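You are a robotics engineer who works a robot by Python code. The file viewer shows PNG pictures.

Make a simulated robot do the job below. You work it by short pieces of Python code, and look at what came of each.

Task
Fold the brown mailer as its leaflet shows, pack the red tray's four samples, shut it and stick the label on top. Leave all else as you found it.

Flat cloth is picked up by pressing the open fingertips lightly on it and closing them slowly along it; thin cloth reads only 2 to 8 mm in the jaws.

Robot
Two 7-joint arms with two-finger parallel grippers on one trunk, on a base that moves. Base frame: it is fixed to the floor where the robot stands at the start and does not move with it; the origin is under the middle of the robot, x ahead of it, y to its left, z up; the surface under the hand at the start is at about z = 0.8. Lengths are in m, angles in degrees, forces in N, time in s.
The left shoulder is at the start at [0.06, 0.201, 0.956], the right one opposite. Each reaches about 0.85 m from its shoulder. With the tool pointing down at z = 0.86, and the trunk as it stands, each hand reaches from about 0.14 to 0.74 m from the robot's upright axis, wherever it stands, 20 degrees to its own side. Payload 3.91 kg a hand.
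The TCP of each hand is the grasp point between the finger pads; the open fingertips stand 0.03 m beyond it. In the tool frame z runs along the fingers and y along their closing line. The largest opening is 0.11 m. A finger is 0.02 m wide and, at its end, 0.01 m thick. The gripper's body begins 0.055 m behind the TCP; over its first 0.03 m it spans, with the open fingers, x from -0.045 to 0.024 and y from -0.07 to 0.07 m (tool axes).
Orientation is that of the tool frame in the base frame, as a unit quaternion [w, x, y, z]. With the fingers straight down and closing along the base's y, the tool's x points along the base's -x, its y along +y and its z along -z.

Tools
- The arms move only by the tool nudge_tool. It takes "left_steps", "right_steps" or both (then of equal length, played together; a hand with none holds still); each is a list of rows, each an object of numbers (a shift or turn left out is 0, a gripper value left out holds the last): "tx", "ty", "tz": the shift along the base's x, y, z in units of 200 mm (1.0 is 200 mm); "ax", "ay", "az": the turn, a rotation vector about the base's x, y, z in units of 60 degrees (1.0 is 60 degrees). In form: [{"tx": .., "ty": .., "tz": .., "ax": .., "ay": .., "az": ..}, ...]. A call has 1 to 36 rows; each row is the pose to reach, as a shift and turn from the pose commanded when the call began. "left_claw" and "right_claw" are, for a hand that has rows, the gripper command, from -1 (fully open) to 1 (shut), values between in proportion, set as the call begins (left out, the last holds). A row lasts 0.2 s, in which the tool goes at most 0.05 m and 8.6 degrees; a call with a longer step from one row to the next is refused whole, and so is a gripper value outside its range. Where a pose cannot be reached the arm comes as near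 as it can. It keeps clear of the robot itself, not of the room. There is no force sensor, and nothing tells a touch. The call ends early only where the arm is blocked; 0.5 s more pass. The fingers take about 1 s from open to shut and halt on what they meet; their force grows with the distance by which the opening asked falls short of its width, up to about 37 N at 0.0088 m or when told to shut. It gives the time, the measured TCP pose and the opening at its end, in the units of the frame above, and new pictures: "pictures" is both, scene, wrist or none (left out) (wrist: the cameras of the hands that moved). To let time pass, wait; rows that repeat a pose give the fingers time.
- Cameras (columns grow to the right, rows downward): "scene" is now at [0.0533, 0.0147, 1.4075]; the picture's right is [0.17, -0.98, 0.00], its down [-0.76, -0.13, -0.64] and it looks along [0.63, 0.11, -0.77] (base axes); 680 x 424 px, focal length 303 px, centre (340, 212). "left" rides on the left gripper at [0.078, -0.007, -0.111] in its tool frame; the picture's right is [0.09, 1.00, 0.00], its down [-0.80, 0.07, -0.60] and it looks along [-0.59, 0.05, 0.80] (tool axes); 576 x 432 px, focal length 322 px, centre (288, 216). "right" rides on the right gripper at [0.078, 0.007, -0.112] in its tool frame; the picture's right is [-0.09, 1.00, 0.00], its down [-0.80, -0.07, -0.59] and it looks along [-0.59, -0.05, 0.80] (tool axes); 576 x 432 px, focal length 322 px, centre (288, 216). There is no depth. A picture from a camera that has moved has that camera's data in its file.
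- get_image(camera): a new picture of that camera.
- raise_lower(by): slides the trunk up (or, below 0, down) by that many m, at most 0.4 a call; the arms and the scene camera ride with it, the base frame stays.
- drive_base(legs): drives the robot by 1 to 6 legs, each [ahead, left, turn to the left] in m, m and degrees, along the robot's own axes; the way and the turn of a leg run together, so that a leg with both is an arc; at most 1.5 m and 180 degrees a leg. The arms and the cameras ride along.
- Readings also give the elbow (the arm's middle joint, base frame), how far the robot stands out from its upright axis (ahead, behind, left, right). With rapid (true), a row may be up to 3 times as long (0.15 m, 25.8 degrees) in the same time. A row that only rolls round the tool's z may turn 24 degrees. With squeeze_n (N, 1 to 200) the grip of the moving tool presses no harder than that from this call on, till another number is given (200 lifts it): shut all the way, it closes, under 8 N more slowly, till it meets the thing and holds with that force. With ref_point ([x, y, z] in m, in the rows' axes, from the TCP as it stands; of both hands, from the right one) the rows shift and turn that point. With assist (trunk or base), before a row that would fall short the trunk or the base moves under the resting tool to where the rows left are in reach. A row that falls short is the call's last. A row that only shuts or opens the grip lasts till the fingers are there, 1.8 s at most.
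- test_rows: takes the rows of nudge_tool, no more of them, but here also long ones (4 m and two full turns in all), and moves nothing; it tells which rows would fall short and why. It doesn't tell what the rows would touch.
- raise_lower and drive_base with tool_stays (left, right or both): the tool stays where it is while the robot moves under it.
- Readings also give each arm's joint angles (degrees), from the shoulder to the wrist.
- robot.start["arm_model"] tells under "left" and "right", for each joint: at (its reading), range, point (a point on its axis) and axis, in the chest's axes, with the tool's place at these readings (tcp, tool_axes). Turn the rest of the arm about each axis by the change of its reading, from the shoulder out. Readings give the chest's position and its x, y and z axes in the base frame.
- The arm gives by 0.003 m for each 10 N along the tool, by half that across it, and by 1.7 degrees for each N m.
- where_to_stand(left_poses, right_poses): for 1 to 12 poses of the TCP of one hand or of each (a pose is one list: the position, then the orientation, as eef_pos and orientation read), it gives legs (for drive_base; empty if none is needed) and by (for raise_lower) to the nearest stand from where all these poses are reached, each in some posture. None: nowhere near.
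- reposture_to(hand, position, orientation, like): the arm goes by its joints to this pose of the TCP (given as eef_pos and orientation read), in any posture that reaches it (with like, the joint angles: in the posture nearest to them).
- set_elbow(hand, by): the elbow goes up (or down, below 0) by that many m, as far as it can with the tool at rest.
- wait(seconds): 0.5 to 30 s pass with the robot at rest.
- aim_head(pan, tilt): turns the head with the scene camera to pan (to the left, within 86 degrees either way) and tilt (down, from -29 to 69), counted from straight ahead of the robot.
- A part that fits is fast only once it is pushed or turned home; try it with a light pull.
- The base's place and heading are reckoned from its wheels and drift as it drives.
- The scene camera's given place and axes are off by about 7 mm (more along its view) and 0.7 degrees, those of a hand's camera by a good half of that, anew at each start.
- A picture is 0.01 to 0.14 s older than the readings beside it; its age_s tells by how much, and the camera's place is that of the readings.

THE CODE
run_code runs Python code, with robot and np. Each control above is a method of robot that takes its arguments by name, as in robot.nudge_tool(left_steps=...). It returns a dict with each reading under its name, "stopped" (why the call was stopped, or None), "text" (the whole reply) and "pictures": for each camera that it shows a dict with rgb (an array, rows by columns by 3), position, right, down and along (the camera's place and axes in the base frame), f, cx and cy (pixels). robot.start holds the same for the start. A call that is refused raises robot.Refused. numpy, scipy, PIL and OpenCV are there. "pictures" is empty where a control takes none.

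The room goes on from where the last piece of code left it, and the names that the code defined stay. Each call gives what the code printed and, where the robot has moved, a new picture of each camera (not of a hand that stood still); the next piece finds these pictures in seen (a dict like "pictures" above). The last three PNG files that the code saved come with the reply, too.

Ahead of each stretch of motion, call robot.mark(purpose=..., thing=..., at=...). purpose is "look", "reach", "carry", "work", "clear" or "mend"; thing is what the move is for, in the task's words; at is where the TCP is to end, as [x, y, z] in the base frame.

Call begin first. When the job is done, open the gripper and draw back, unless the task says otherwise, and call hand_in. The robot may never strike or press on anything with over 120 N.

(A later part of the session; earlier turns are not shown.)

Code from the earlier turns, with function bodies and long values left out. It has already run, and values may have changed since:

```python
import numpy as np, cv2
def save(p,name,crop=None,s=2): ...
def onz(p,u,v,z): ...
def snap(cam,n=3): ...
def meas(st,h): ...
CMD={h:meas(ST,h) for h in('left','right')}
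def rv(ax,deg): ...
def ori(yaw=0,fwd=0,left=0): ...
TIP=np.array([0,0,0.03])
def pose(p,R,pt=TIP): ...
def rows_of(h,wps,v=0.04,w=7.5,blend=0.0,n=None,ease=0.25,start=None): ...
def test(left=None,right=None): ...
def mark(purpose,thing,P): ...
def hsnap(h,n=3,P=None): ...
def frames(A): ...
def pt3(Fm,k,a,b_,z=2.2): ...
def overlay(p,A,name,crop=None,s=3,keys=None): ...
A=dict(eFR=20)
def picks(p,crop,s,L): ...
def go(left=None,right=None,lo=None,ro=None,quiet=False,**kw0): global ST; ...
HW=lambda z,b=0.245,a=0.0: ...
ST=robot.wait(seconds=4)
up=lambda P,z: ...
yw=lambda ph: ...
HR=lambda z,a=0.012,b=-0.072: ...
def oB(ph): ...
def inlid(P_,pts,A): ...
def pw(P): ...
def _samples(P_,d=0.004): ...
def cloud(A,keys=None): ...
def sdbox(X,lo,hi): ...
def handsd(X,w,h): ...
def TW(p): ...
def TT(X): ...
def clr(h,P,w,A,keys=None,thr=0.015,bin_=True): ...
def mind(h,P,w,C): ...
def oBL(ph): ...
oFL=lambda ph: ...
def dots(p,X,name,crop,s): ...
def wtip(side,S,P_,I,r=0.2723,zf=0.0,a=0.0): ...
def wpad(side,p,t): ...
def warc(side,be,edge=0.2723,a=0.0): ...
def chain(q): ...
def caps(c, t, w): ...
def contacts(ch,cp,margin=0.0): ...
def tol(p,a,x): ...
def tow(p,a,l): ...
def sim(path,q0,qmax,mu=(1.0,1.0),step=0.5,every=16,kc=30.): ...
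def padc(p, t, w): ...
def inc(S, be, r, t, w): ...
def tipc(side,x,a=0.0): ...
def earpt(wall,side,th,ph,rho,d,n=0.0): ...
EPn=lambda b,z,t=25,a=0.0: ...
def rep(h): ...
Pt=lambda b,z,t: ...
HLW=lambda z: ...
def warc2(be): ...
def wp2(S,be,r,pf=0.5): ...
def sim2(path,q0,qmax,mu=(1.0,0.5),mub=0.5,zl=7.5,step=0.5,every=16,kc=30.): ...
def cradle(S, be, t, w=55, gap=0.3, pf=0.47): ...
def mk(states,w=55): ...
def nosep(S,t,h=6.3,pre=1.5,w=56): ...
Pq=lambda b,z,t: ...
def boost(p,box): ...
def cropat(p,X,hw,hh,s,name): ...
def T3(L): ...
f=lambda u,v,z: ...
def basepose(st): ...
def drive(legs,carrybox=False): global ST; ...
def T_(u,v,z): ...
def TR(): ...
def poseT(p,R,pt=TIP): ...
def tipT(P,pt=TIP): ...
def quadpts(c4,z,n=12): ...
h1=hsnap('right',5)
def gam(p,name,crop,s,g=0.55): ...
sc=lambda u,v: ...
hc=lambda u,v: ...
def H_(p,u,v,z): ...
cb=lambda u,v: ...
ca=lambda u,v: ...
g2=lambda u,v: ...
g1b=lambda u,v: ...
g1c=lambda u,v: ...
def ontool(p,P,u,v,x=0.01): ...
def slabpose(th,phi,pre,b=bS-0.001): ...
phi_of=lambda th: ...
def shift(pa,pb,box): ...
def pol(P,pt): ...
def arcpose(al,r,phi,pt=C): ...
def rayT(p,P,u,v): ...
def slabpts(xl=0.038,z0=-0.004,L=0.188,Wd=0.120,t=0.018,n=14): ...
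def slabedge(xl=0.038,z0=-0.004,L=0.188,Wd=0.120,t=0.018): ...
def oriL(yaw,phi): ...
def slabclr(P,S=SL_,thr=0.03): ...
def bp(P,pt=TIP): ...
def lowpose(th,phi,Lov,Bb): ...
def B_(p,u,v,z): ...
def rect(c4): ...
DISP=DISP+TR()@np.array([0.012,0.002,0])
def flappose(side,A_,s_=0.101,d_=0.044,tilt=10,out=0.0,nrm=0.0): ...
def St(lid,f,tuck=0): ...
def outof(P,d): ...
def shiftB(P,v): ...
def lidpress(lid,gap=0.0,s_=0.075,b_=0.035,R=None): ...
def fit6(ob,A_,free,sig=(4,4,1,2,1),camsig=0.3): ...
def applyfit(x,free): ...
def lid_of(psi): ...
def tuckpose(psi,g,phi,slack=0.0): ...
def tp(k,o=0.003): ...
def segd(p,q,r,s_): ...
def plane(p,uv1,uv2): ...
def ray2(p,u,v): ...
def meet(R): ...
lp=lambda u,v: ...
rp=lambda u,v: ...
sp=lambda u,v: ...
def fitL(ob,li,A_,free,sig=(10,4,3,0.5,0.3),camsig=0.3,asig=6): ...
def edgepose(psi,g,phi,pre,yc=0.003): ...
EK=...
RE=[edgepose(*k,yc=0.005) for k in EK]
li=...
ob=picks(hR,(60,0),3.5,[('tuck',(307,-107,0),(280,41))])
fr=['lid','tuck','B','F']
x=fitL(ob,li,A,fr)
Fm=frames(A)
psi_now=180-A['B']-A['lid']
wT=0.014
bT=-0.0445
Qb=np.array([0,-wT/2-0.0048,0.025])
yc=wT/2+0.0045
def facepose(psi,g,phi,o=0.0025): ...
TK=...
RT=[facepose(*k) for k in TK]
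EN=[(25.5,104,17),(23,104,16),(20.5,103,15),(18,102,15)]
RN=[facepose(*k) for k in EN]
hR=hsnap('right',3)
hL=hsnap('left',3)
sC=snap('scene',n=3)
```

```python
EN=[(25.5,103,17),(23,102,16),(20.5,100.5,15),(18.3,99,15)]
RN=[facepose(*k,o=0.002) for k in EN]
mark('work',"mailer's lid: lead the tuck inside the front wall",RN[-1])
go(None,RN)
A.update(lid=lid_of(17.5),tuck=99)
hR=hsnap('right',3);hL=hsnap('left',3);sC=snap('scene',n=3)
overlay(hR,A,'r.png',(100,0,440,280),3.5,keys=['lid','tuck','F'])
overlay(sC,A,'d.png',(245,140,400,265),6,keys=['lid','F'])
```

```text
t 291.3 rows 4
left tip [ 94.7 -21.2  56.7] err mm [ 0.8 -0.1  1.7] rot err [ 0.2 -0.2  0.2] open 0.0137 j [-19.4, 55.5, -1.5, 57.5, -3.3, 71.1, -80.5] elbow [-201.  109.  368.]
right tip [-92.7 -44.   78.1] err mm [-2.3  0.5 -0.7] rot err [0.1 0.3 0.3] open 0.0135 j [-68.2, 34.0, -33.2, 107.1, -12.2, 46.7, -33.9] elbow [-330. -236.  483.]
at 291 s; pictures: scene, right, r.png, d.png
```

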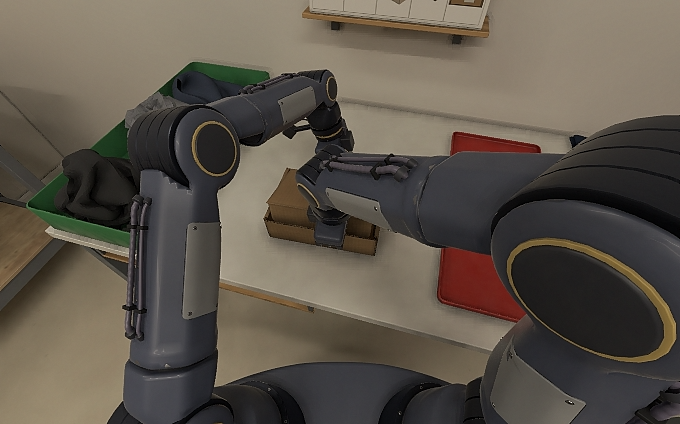

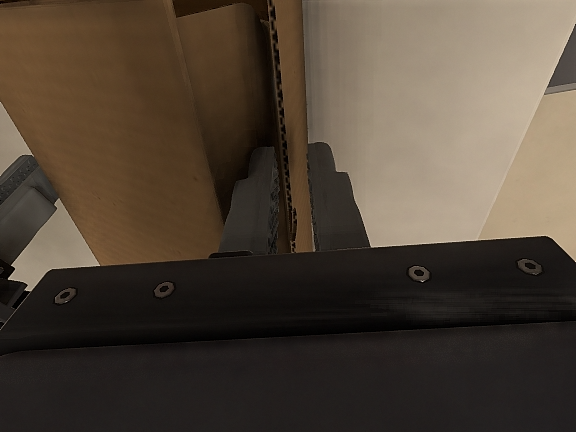

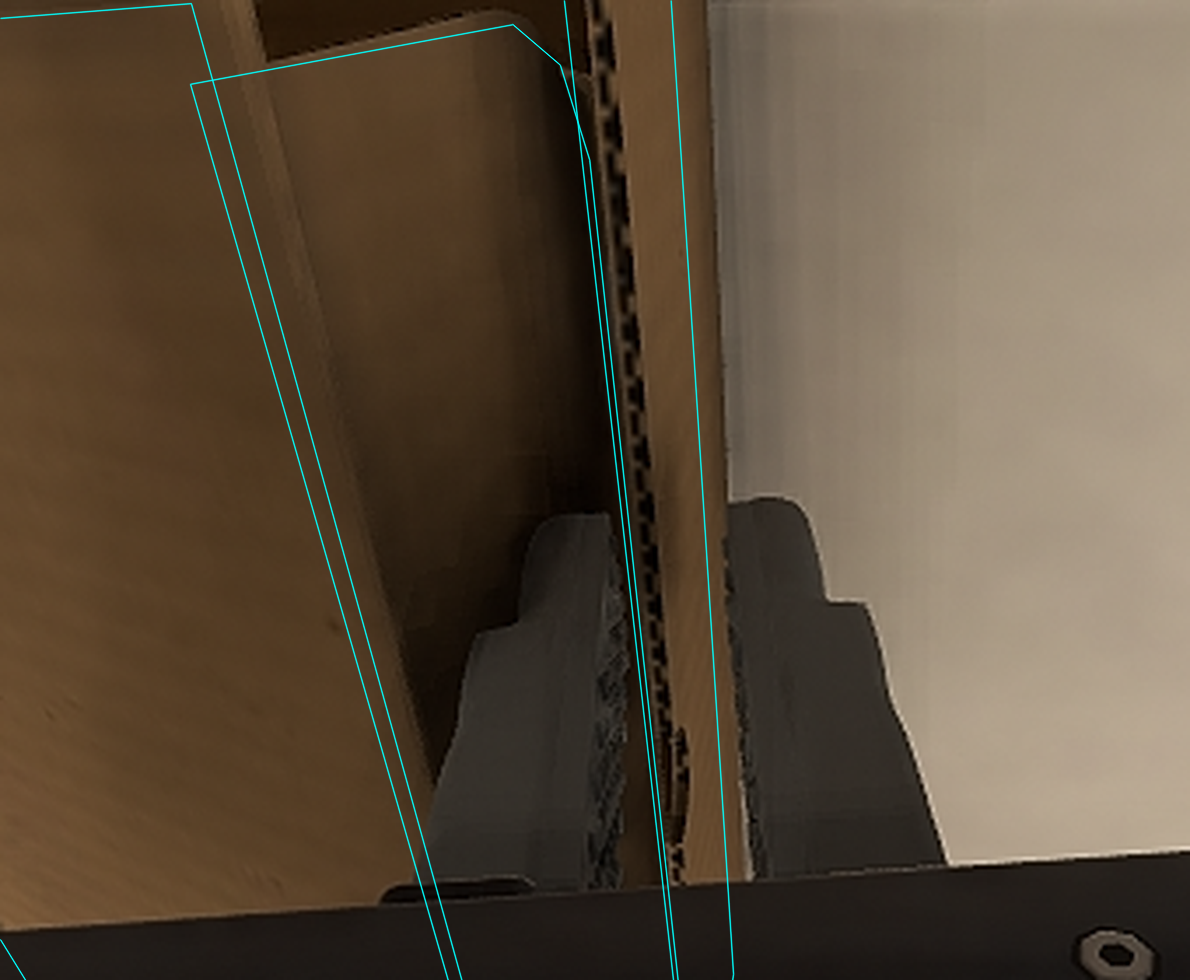

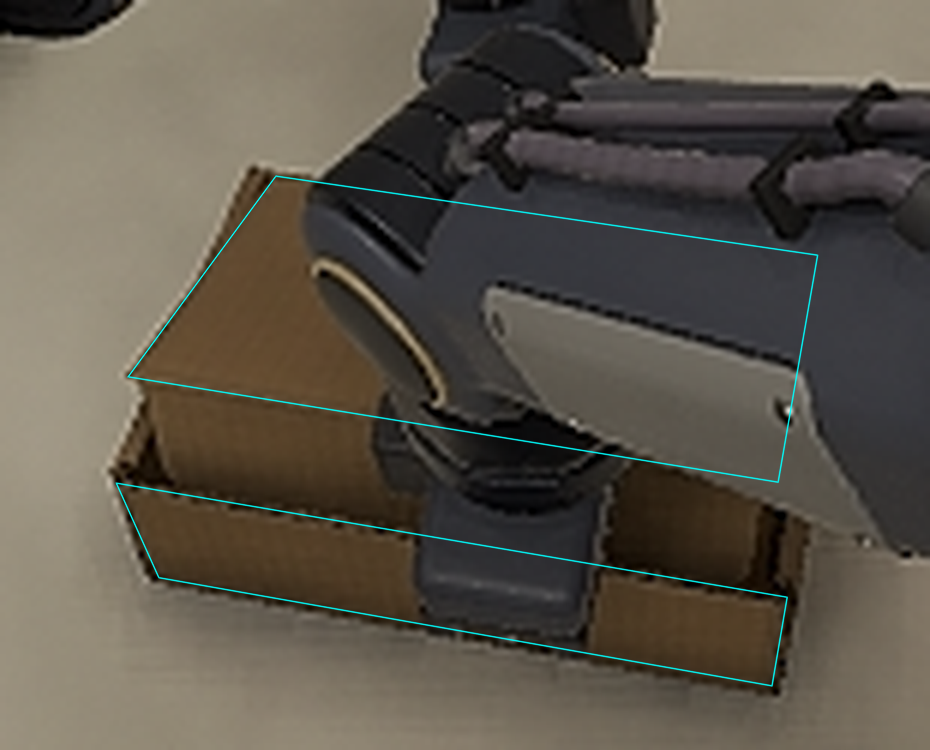

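```python
gam(hR,'r.png',(100,0,440,280),3.5,0.7);save(sC,'d.png',(245,140,400,265),6)
li=picks(hR,(100,0),3.5,[('F',(-151,1.1),(602,40)),('F',(-151,1.1),(662,700)),('F',(-79,0),(710,40)),('F',(-79,0),(728,480)),('tuck',(307,0),(268,70)),('tuck',(307,0),(430,740))])
li+=picks(sC,(245,140),6,[('F',(-151,1.1),(300,508)),('F',(-151,1.1),(700,582))])
ob=picks(sC,(245,140),6,[('F',(-151,121,0),(112,470)),('F',(-151,-121,0),(795,598)),('F',(-79,123,0),(150,578)),('F',(-79,-123,0),(778,692)),('SL',(80,195.5,0),(252,167)),('lid',(307,112,0),(127,378))])
fr=['lid','B','F'];x=fitL(ob,li,A,fr);applyfit(x,fr)
psi_now=180-A['B']-A['lid'];print('psi',psi_now,'right',bp(CMD['right']),'left',bp(CMD['left']))
FT=np.array([[x_,y_,0.0297] for x_ in(-0.0095,0.0095) for y_ in(-0.0155,-0.007,0.007,0.0155)])
RLp=ori(-90,0,-28)
def lidpress2(psi,gap=0.0,s_=0.122,b_=0.082,R=RLp):
    M=frames(St(lid_of(psi),90))['lid'];n=-M[:3,2];p=M[:3,:3]@np.array([0.151+s_,b_,0])+M[:3,3]
    h=((FT-TIP)@R.T)@n
    return pose(p+n*(gap-h.min()),R)
L0=lidpress2(psi_now,0.014)
Lr=[CMD['left']]+rows_of('left',[pose([0.098,-0.012,0.112],ori(-90,0,-17)),pose([0.01,0.06,0.138],ori(-90,0,-25)),L0],v=0.04,blend=0.025)
LabC=np.array([0.158,-0.4815]); LP0=poseT([*LabC,0.125],ori(-12.3,0,0))
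Ra=shiftB(CMD['right'],[-0.008,0,0.002]);Rb=shiftB(CMD['right'],[-0.016,0,0.016])
Rr=[Ra,Rb]+rows_of('right',[pose([-0.105,-0.10,0.125],ori(80,12,0)),pose([-0.02,-0.30,0.15],ori(25,4,0)),LP0],v=0.045,w=8,blend=0.04,start=Rb)
n=max(len(Lr),len(Rr));test(Lr+[Lr[-1]]*(n-len(Lr)),Rr)
print([(bp(P).round().tolist(),clr('left',P,0.014,A,thr=0.012)) for P in Lr])
print([(bp(P).round().tolist(),clr('right',P,0.014,A,thr=0.015),round(1000*mind('right',P,0.094,DISP))) for P in Rr])
```

```text
a,b,yaw,z,pitch [-3.38 -1.15 -0.39  0.13  0.17] {'lid': 73.2, 'B': 90.2, 'F': 85.6} cam deg [ 0.04 -0.27 -0.05  0.03] 
res [ 0.5  1.8 -1.2  0.3  0.4 -0.1 -0.1  0.   0.  -1.   0.4 -1.2 -0.2 -0.3  0.1  0.1 -0.1  0.4  0.5 -0.1]
psi 16.61563208354434 right [-86.7 -43.9  78.7] left [ 97.3 -19.2  55. ]
every row is in reach
[([97.0, -19.0, 55.0], ['fing-B 1', 'fing-lid 1']), ([98.0, -17.0, 76.0], ['fing-B 2', 'fing-lid 2']), ([93.0, -9.0, 107.0], []), ([69.0, 12.0, 121.0], []), ([42.0, 34.0, 129.0], []), ([14.0, 56.0, 135.0], []), ([-14.0, 72.0, 134.0], []), ([-31.0, 82.0, 131.0], [])]
[([-95.0, -44.0, 81.0], ['fing-F 10', 'fing-tuck 3'], 283), ([-103.0, -44.0, 95.0], ['fing-tuck 13'], 294), ([-104.0, -63.0, 105.0], ['fing-tuck 15'], 289), ([-103.0, -88.0, 117.0], ['fing-lid 15', 'fing-tuck 15'], 266), ([-98.0, -114.0, 125.0], ['fing-lid 14', 'fing-tuck 14'], 238), ([-88.0, -140.0, 130.0], [], 206), ([-76.0, -169.0, 134.0], [], 173), ([-64.0, -198.0, 137.0], [], 143), ([-52.0, -226.0, 141.0], [], 116), ([-40.0, -254.0, 144.0], [], 95), ([-26.0, -282.0, 147.0], [], 80), ([-7.0, -310.0, 147.0], [], 71), ([21.0, -339.0, 143.0], [], 65), ([50.0, -367.0, 138.0], [], 59), ([78.0, -393.0, 134.0], [], 54), ([100.0, -415.0, 130.0], [], 50), ([119.0, -432.0, 127.0], [], 47), ([133.0, -446.0, 125.0], [], 46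)]
at 291 s; pictures: scene, r.png, d.png
```

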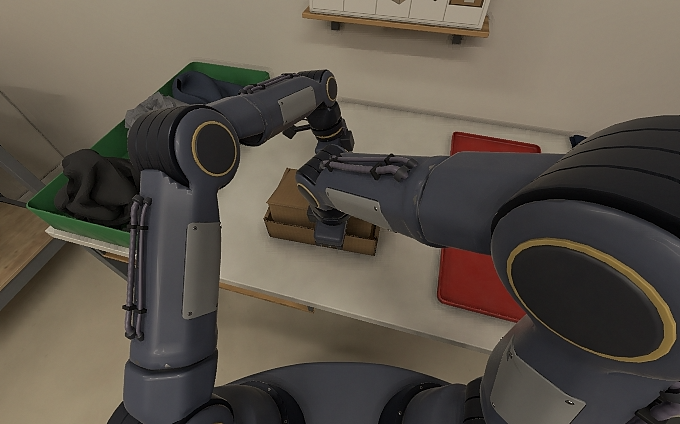

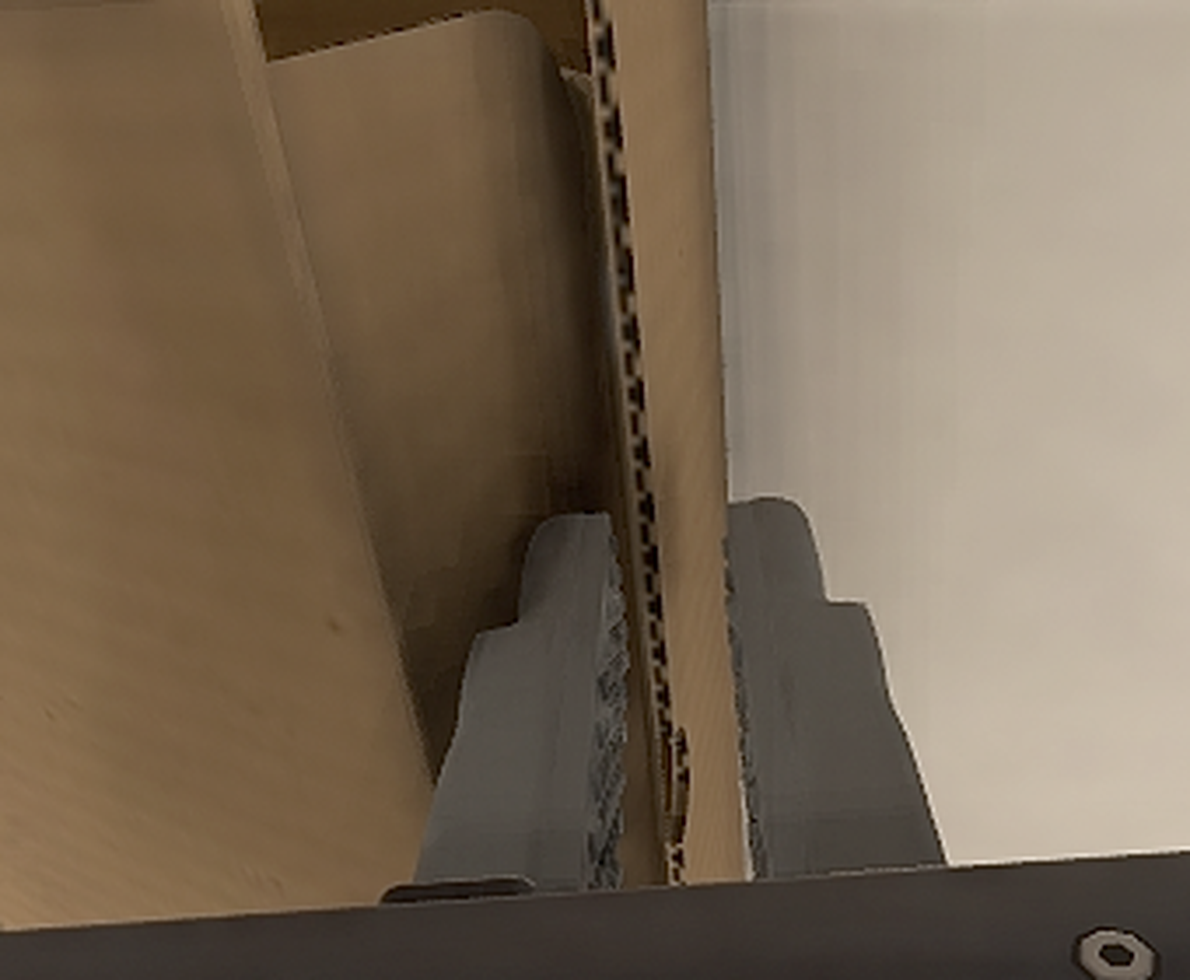

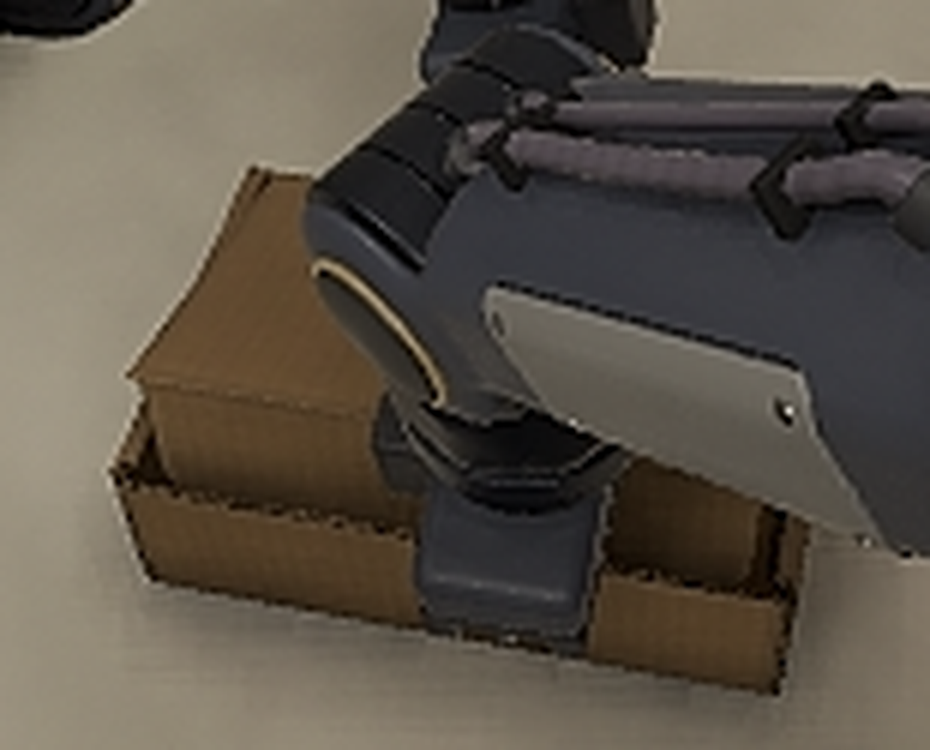

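```python
Lr=[CMD['left'],shiftB(CMD['left'],[0.005,0.001,0.006])]
Lr+=rows_of('left',[pose([0.102,-0.012,0.112],ori(-90,0,-17)),pose([0.01,0.06,0.140],ori(-90,0,-25)),L0],v=0.045,blend=0.025,start=Lr[-1])
mark('reach',"mailer's lid: press it shut",L0)
go(Lr,[Ra,Rb])
hR=hsnap('right',3);hL=hsnap('left',3);sC=snap('scene',n=3)
overlay(hR,A,'r.png',(60,0,440,280),3,keys=['lid','F'])
overlay(sC,A,'d.png',(245,140,400,265),6,keys=['lid','F'])
```

```text
t 293.3 rows 8
left tip [-33.   82.8 131.9] err mm [-1.6  0.8  1.4] rot err [-0.1 -0.2 -0.1] open 0.0144 j [-3.2, 26.8, 2.2, 85.9, 7.2, 71.8, -98.0] elbow [-329.  202.  441.]
right tip [-102.5  -43.2   94.8] err mm [0.2 0.7 0.1] rot err [-0.1  0.1  0.2] open 0.0141 j [-71.1, 31.4, -33.5, 107.6, -13.1, 49.7, -31.9] elbow [-333. -252.  484.]
at 293 s; pictures: scene, right, left, r.png, d.png
```

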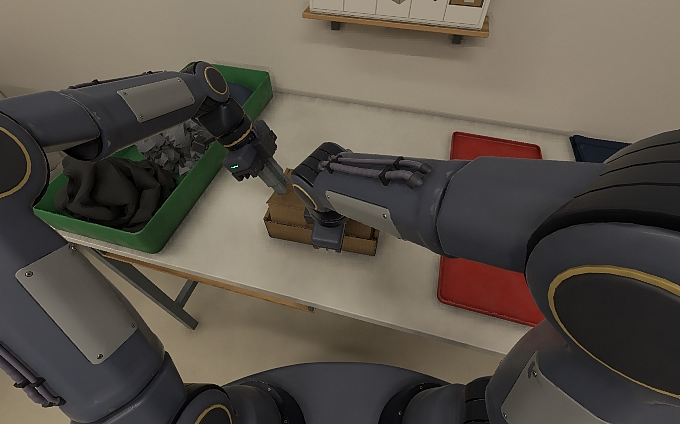

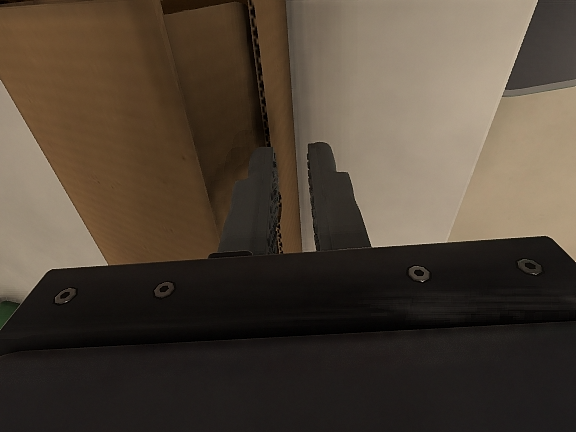

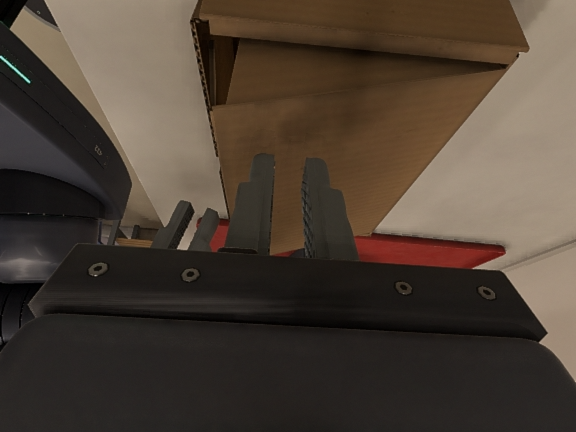

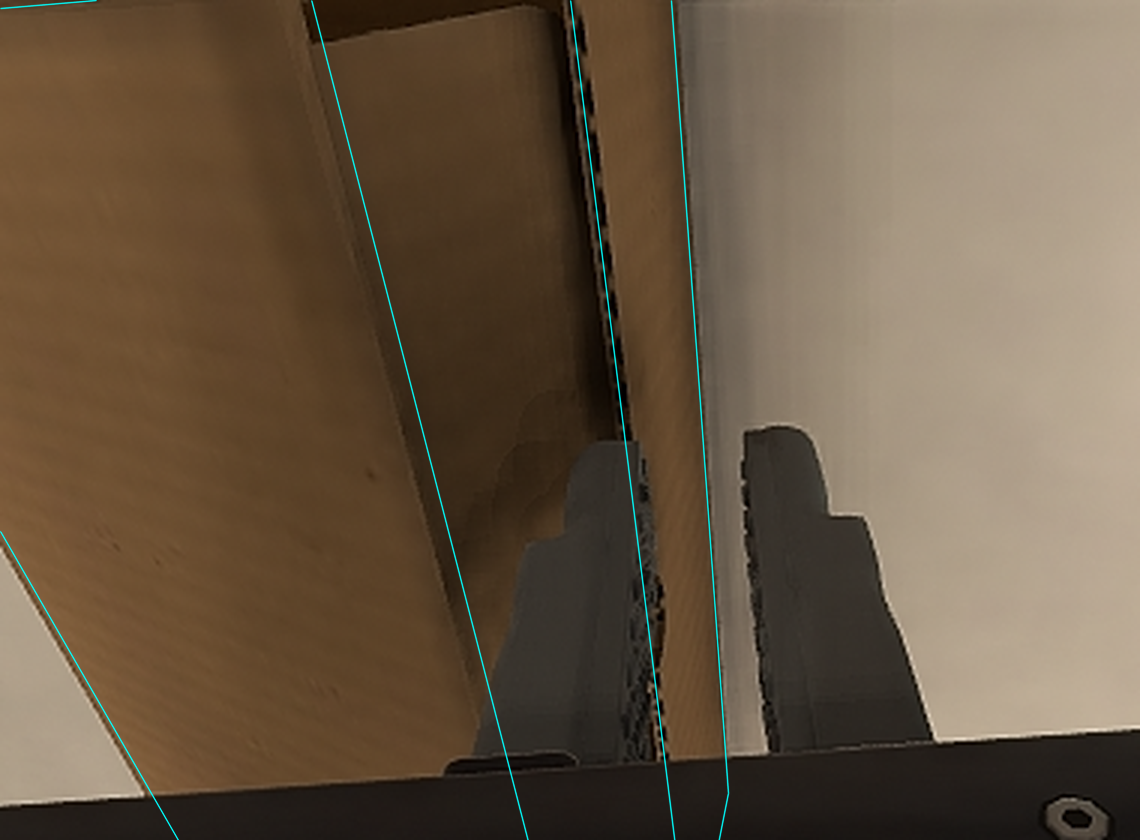

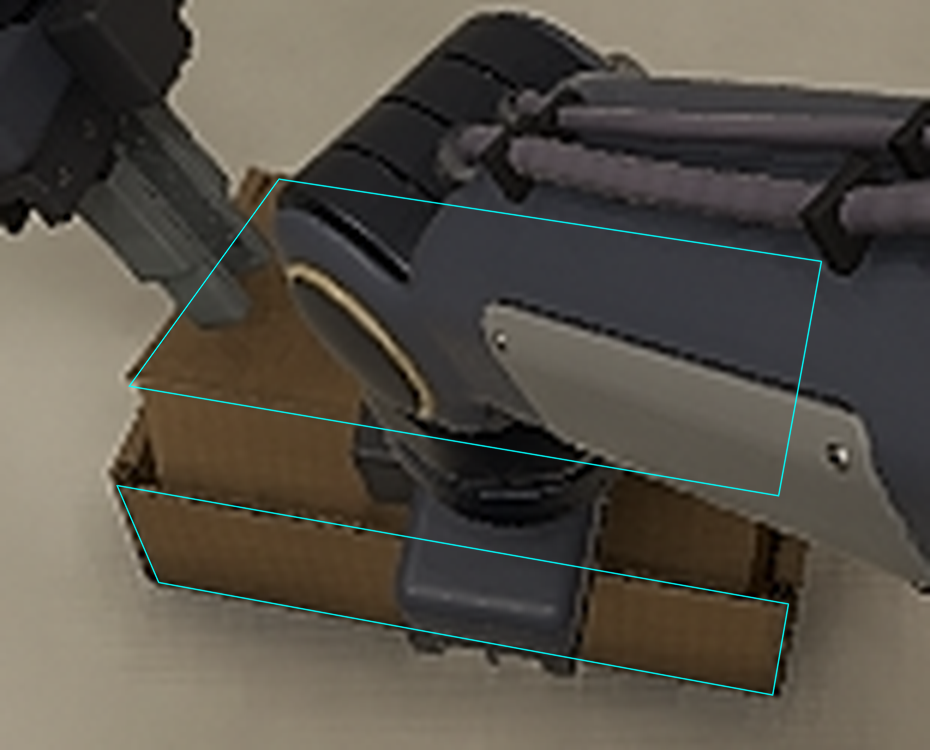

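```python
Lr=[lidpress2(p,g_) for p,g_ in[(16.6,0.007),(16.3,0.0),(14,0),(11,0),(8,0),(5,0),(2.5,0),(0.3,0),(-1.2,0),(-1.8,0)]]
Rr=rows_of('right',[pose([-0.108,-0.10,0.125],ori(80,12,0)),pose([-0.02,-0.30,0.15],ori(25,4,0)),LP0],v=0.045,w=8,blend=0.04)
mark('work',"mailer's lid: press it shut",Lr[-1])
go(Lr,Rr)
A.update(lid=lid_of(-1),tuck=89)
hR=hsnap('right',5);hL=hsnap('left',3);sC=snap('scene',n=5)
save(hR,'r.png',(60,0,520,280),2.8)
overlay(sC,A,'d.png',(245,140,400,265),6,keys=['lid','F'])
save(hL,'l.png',(100,0,576,280),2.6)
```

```text
t 296.9 rows 16
left tip [-44.   81.3  77.4] err mm [-0.6 -0.7  2.4] rot err [ 0.  -0.3 -0.1] open 0.0144 j [-0.6, 28.8, 2.2, 93.2, 7.4, 62.9, -101.8] elbow [-322.  209.  435.]
right tip [ 130.9 -445.8  123.6] err mm [-1.9 -0.2 -1.4] rot err [-0.2 -0.1 -0.1] open 0.0141 j [-10.0, 41.4, -55.4, 60.3, 16.7, 80.7, -7.4] elbow [-155. -322.  409.]
at 297 s; pictures: scene, right, left, r.png, d.png, l.png
```

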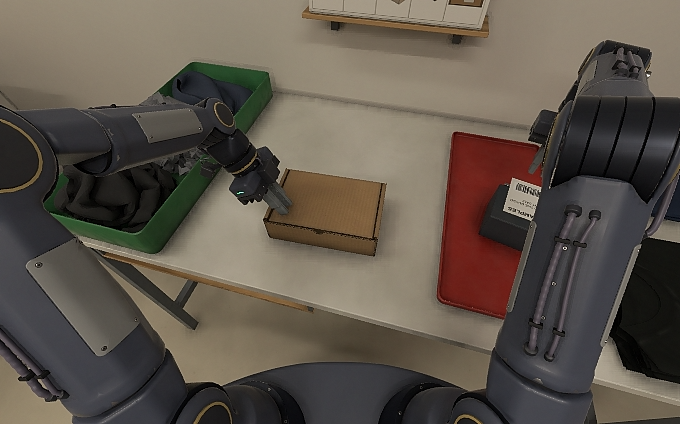

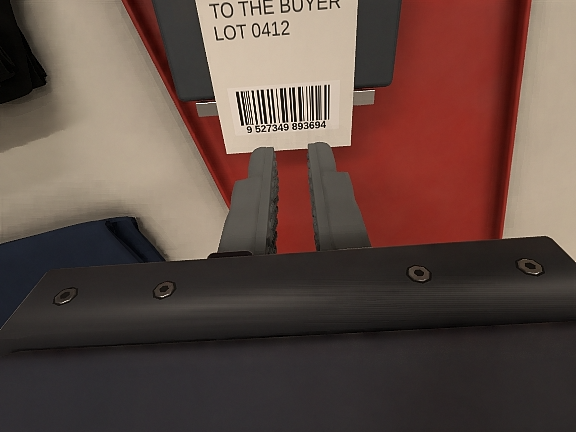

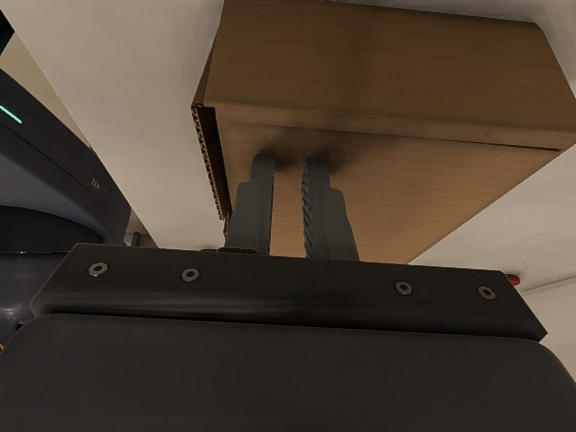

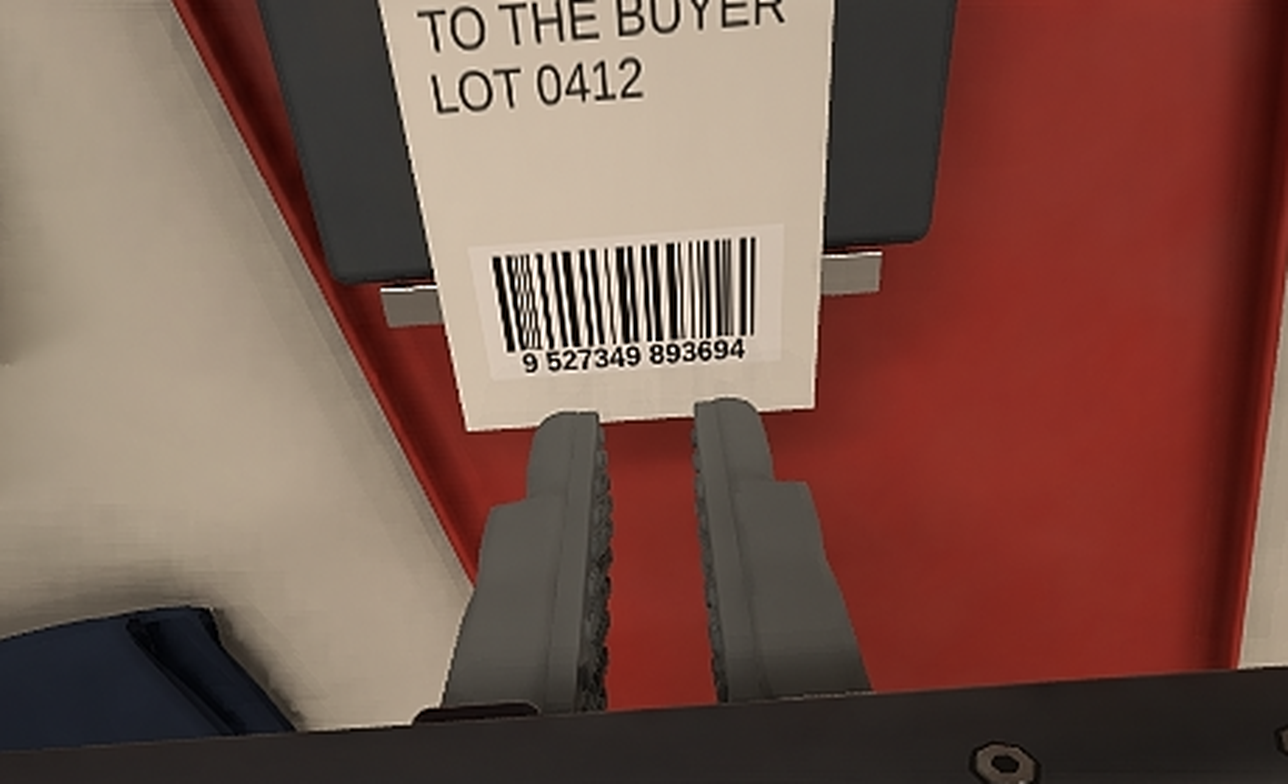

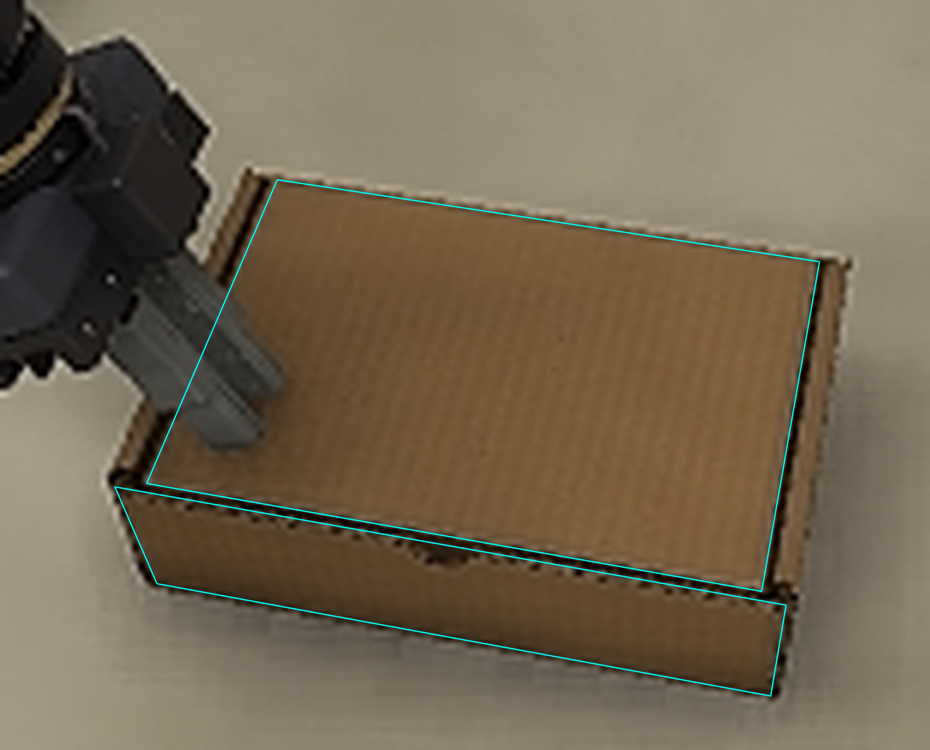

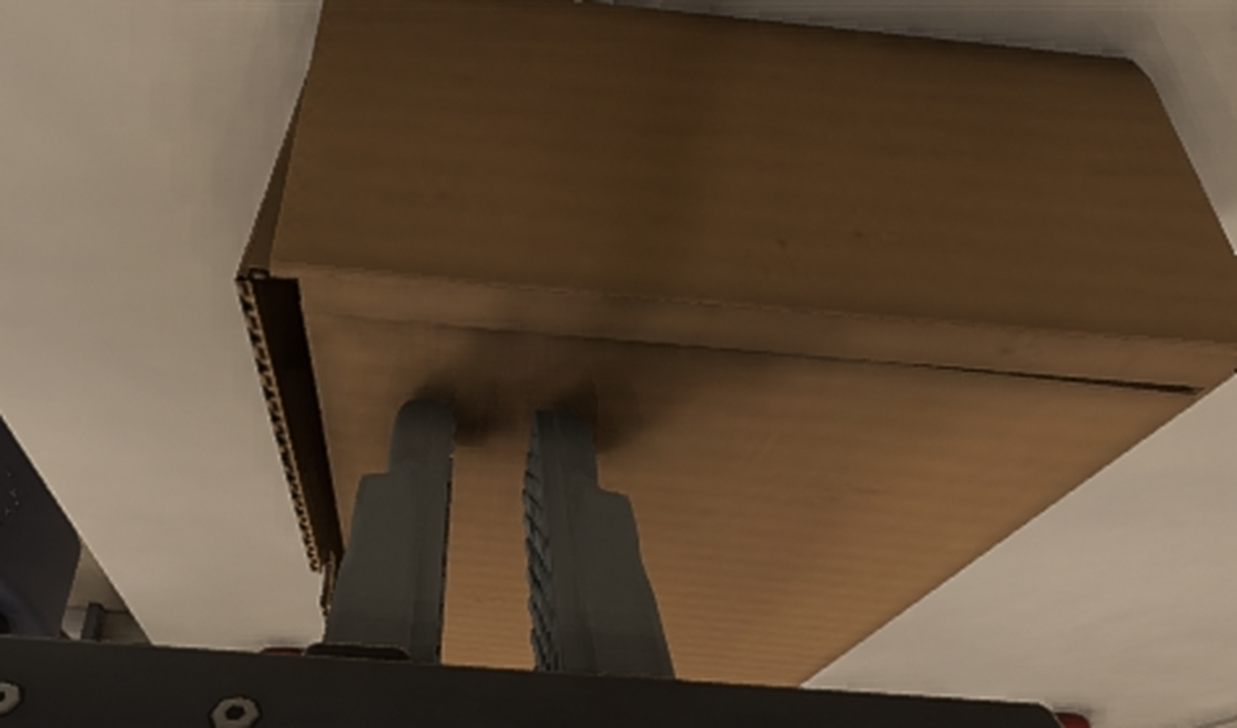

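```python
for z in(0.070,0.073,0.076,0.079): print(z,'disp top nl',H_(h1,272/4,594/4,z),'label nl,fl',H_(h1,474/4,729/4,z),H_(h1,1165/4,770/4,z))
print('disp bottom',H_(h1,437/4,433/4,0.002),H_(h1,437/4,433/4,0.004))
rr=lambda u,v,z:H_(hR,60+u/2.8,v/2.8,z)
for z in(0.072,0.075,0.078):
    fl,fr_=rr(815,408,z),rr(467,431,z);nl,nr=rr(833,5,z),rr(381,5,z)
    print(z,fl,fr_,'w',np.linalg.norm(fl-fr_).round(1),'w near',abs(np.cross((nl-fl)/np.linalg.norm(nl-fl),nr-fl)[2]).round(1),'dir',np.degrees(np.arctan2(*(fl-nl)[[1,0]])).round(1),np.degrees(np.arctan2(*(fr_-nr)[[1,0]])).round(1),'bar',rr(880,291,z),rr(389,327,z),'disp corner',rr(930,240,z))
print('rim left now',rr(1240,660,0.015),rr(1286,150,0.015),'rim right',rr(175,10,0.015),rr(470,582,0.015))
print('rim right h1',H_(h1,700/2,487/2,0.015),H_(h1,960/2,452/2,0.015),H_(h1,20/2,579/2,0.015))
```

```text
0.07 disp top nl [  31.5 -403.8   70. ] label nl,fl [  51.6 -431.1   70. ] [ 166.9 -456.7   70. ]
0.073 disp top nl [  33.4 -402.6   73. ] label nl,fl [  53.2 -429.5   73. ] [ 166.7 -454.8   73. ]
0.076 disp top nl [  35.2 -401.5   76. ] label nl,fl [  54.8 -428.    76. ] [ 166.5 -452.8   76. ]
0.079 disp top nl [  37.1 -400.3   79. ] label nl,fl [  56.3 -426.4   79. ] [ 166.3 -450.9   79. ]
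disp bottom [  34.9 -401.4    2. ] [  35.8 -400.9    4. ]
0.072 [ 181.  -450.7   72. ] [ 162.9 -526.7   72. ] w 78.1 w near 77.6 dir -13.1 -13.5 bar [ 159.5 -433.2   72. ] [ 136.1 -532.5   72. ] disp corner [ 152.5 -422.3   72. ]
0.075 [ 179.5 -450.9   75. ] [ 161.7 -525.6   75. ] w 76.8 w near 76.3 dir -13.0 -13.4 bar [ 158.4 -433.7   75. ] [ 135.3 -531.4   75. ] disp corner [ 151.4 -423.    75. ]
0.078 [ 178.  -451.1   78. ] [ 160.5 -524.6   78. ] w 75.6 w near 75.2 dir -13.1 -13.4 bar [ 157.2 -434.2   78. ] [ 134.6 -530.3   78. ] disp corner [ 150.4 -423.6   78. ]
rim left now [ 349.5 -321.6   15. ] [ 177.  -324.4   15. ] rim right [  70.8 -566.6   15. ] [ 236.4 -567.6   15. ]
rim right h1 [ 228.6 -566.9   15. ] [ 373.2 -566.8   15. ] [-132.2 -567.7   15. ]
at 297 s; pictures: none, as the robot has not moved
```

```python
an=-13.3;ax_=np.array([np.cos(np.radians(an)),np.sin(np.radians(an))])
c=np.array([0.1699,-0.48805])-0.0085*ax_
LG=poseT([*c,0.0728],ori(an,0,0))
LGc=(LG[0]+TR()@np.array([0.001,0,0]),LG[1])
Rr=[up(LGc,z) for z in(0.047,0.040,0.032,0.024,0.016,0.007,0.0)]
mark('reach','label on the dispenser',LG)
go(None,Rr,ro=0.090)
print(tipT(meas(ST,'right')),c)
hR=hsnap('right',4);save(hR,'r.png',(100,0,480,280),3.2)
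```

```text
t 298.5 rows 7
left tip [-44.   81.3  77.4] err mm [-0.6 -0.7  2.4] rot err [ 0.  -0.3 -0.1] open 0.0144 j [-0.6, 28.7, 2.2, 93.2, 7.3, 63.0, -101.8] elbow [-322.  209.  436.]
right tip [ 137.7 -450.8   72.1] err mm [ 0.6 -0.3 -0.7] rot err [-0.1 -0.  -0. ] open 0.0898 j [-7.5, 45.3, -54.7, 63.2, 19.5, 74.7, -8.4] elbow [-138. -320.  390.]
[ 0.1632 -0.4863  0.0721] [ 0.1616 -0.4861]
at 299 s; pictures: scene, right, r.png
```

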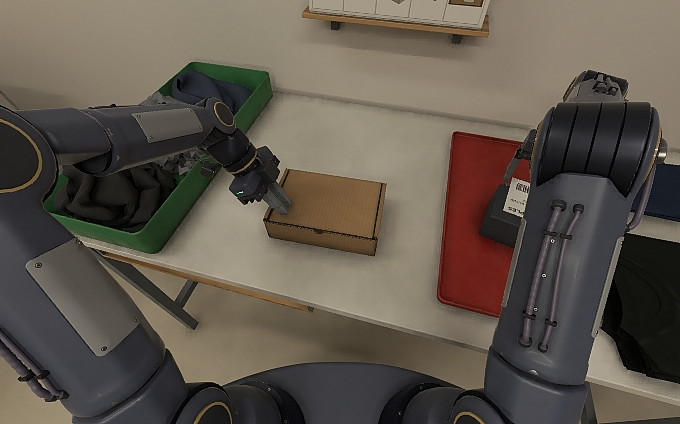

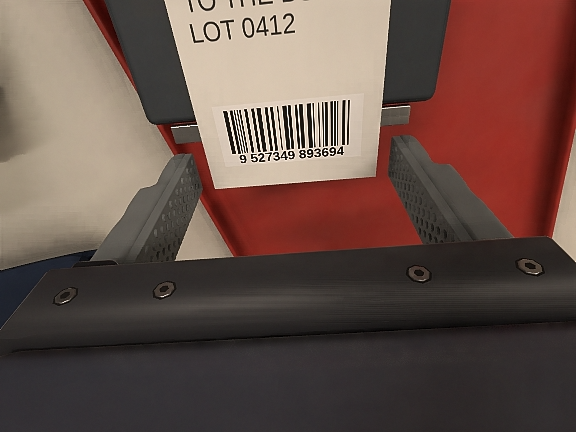

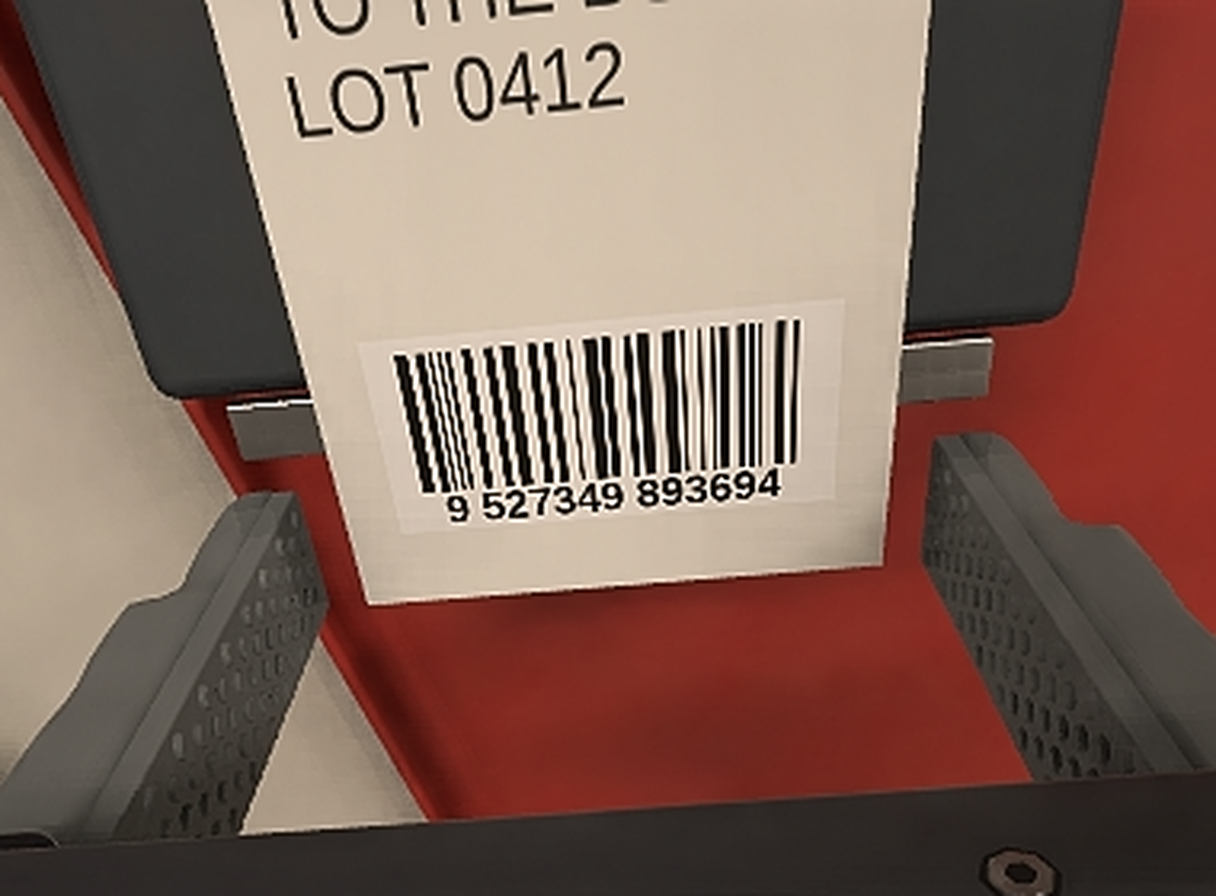

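```python
r2=lambda u,v,z:H_(hR,100+u/3.2,v/3.2,z)
for z in(0.070,0.073,0.076,0.079):
    fl,fr_=r2(882,566,z),r2(369,604,z);print(z,fl,fr_,np.linalg.norm(fl-fr_).round(1))
Pm_=meas(ST,'right')
for z in (0.076,): print('tool frame',[((onz(hR,100+u/3.2,v/3.2,0.8+z)-Pm_[0])@Pm_[1]*1000).round(1) for u,v in[(882,566),(369,604),(931,5),(208,5),(988,394),(243,459)]])
```

```text
0.07 [ 183.7 -450.5   70. ] [ 165.1 -527.4   70. ] 79.1
0.073 [ 181.7 -450.8   73. ] [ 163.6 -526.    73. ] 77.3
0.076 [ 179.8 -451.1   76. ] [ 162.  -524.7   76. ] 75.7
0.079 [ 177.9 -451.5   79. ] [ 160.5 -523.4   79. ] 74.0
tool frame [array([-8.1, 38.1, 26. ]), array([ -7.7, -37.6,  26.2]), array([60.2, 38.2, 26. ]), array([ 67. , -38. ,  26.1]), array([16.6, 49.9, 26. ]), array([ 16.5, -49.5,  26.2])]
at 299 s; pictures: none, as the robot has not moved
```

```python
LGd=(up(LGc,-0.0012)[0]+TR()@np.array([-0.0008,0,0]),LGc[1])
go(None,[LGd,LGd,LGd],ro=0.0728)
print(tipT(meas(ST,'right')))
hR=hsnap('right',4);save(hR,'r.png',(100,0,480,280),3.2)
```

```text
t 299.2 rows 3
left tip [-44.   81.3  77.4] err mm [-0.6 -0.7  2.4] rot err [ 0.  -0.3 -0.1] open 0.0144 j [-0.6, 28.7, 2.2, 93.2, 7.4, 63.0, -101.8] elbow [-322.  209.  436.]
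right tip [ 135.8 -450.6   69.4] err mm [-0.6 -0.2 -2.2] rot err [-0.1  0.1 -0. ] open 0.0756 j [-7.7, 45.2, -54.7, 63.8, 19.4, 74.3, -8.4] elbow [-137. -322.  391.]
[ 0.1613 -0.4863  0.0694]
at 299 s; pictures: scene, right, r.png
```

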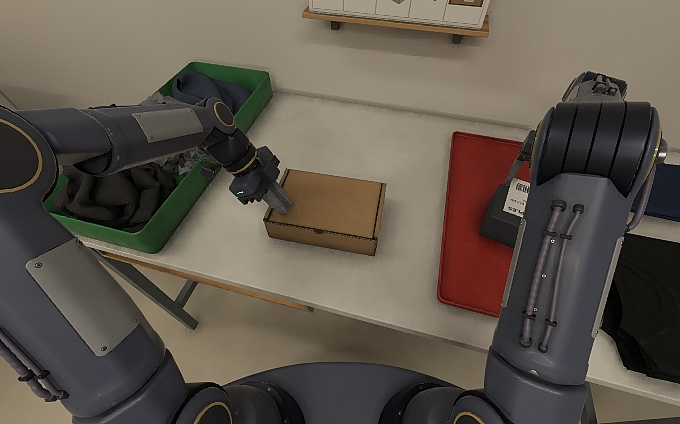

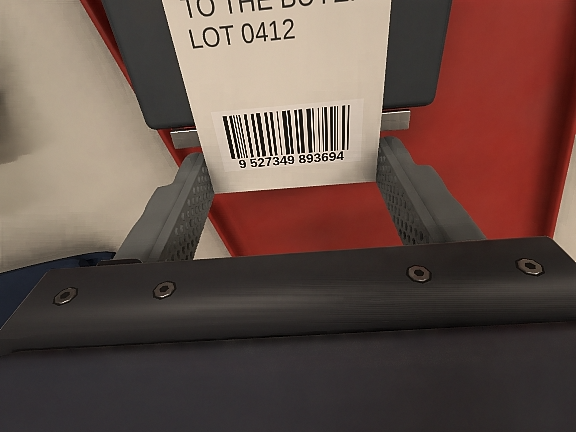

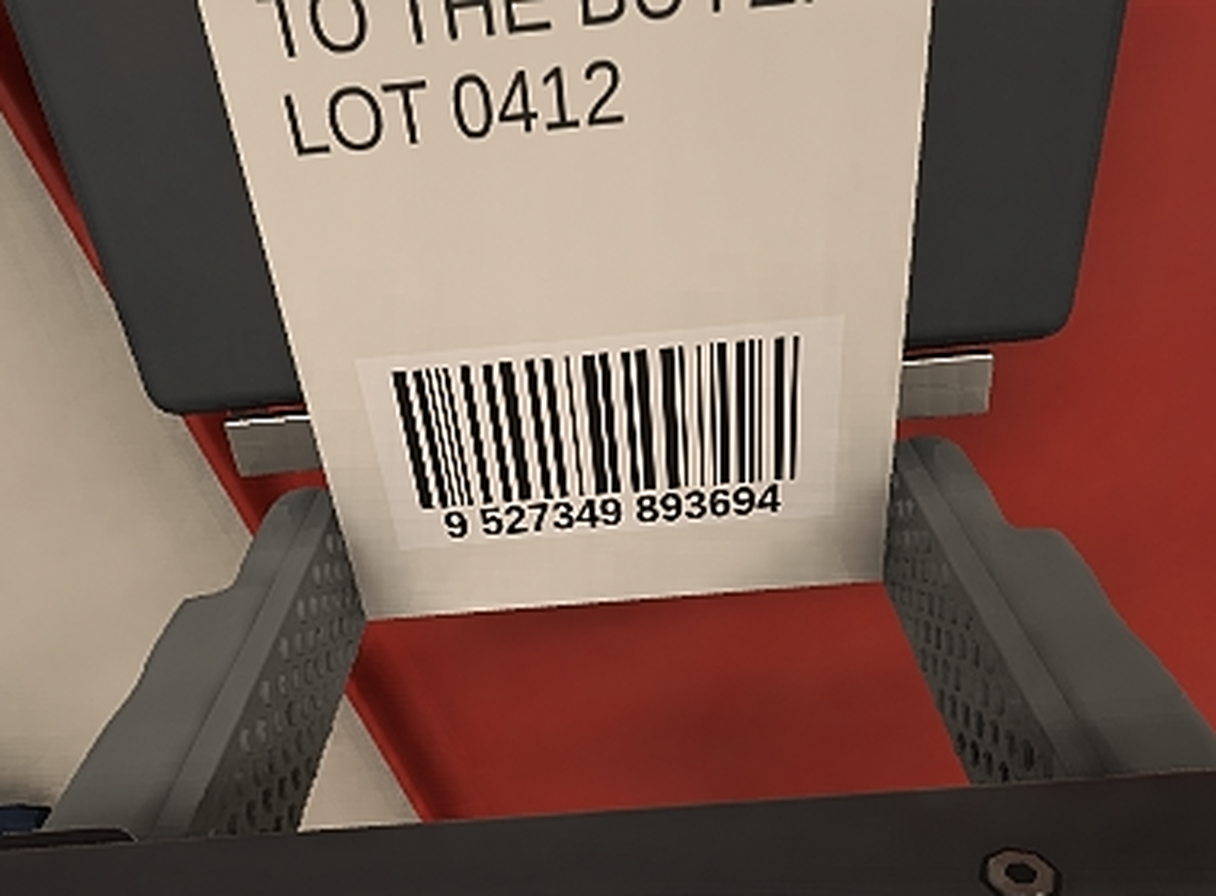

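```python
LPT=np.array([0,0,0.024]); c0=tipT(CMD['right'],LPT)
def labT(f,z,p): return poseT([*(c0[:2]+ax_*f),c0[2]+z],rv('z',an)@ori(0,p,0),LPT)
Rr=[labT(*k) for k in[(0.003,0.002,0.7),(0.007,0.006,2.5),(0.010,0.013,4.5),(0.012,0.022,5),(0.013,0.032,4)]]
mark('carry','label: peel it off the dispenser',Rr[-1])
go(None,Rr)
hR=hsnap('right',4);save(hR,'r.png',(100,0,480,280),3.2)
sC=snap('scene',n=5);save(sC,'d.png',(440,130,580,270),7)
```

```text
t 300.6 rows 5
left tip [-44.   81.3  77.4] err mm [-0.6 -0.7  2.4] rot err [ 0.  -0.3 -0.1] open 0.0144 j [-0.6, 28.8, 2.2, 93.1, 7.4, 63.1, -101.8] elbow [-320.  209.  436.]
right tip [ 148.1 -454.   103.7] err mm [-1.1  0.4  0.1] rot err [-0.3 -0.1  0.1] open 0.0726 j [-9.2, 42.7, -55.6, 61.9, 18.3, 74.1, -7.6] elbow [-148. -321.  403.]
at 301 s; pictures: scene, right, r.png, d.png
```

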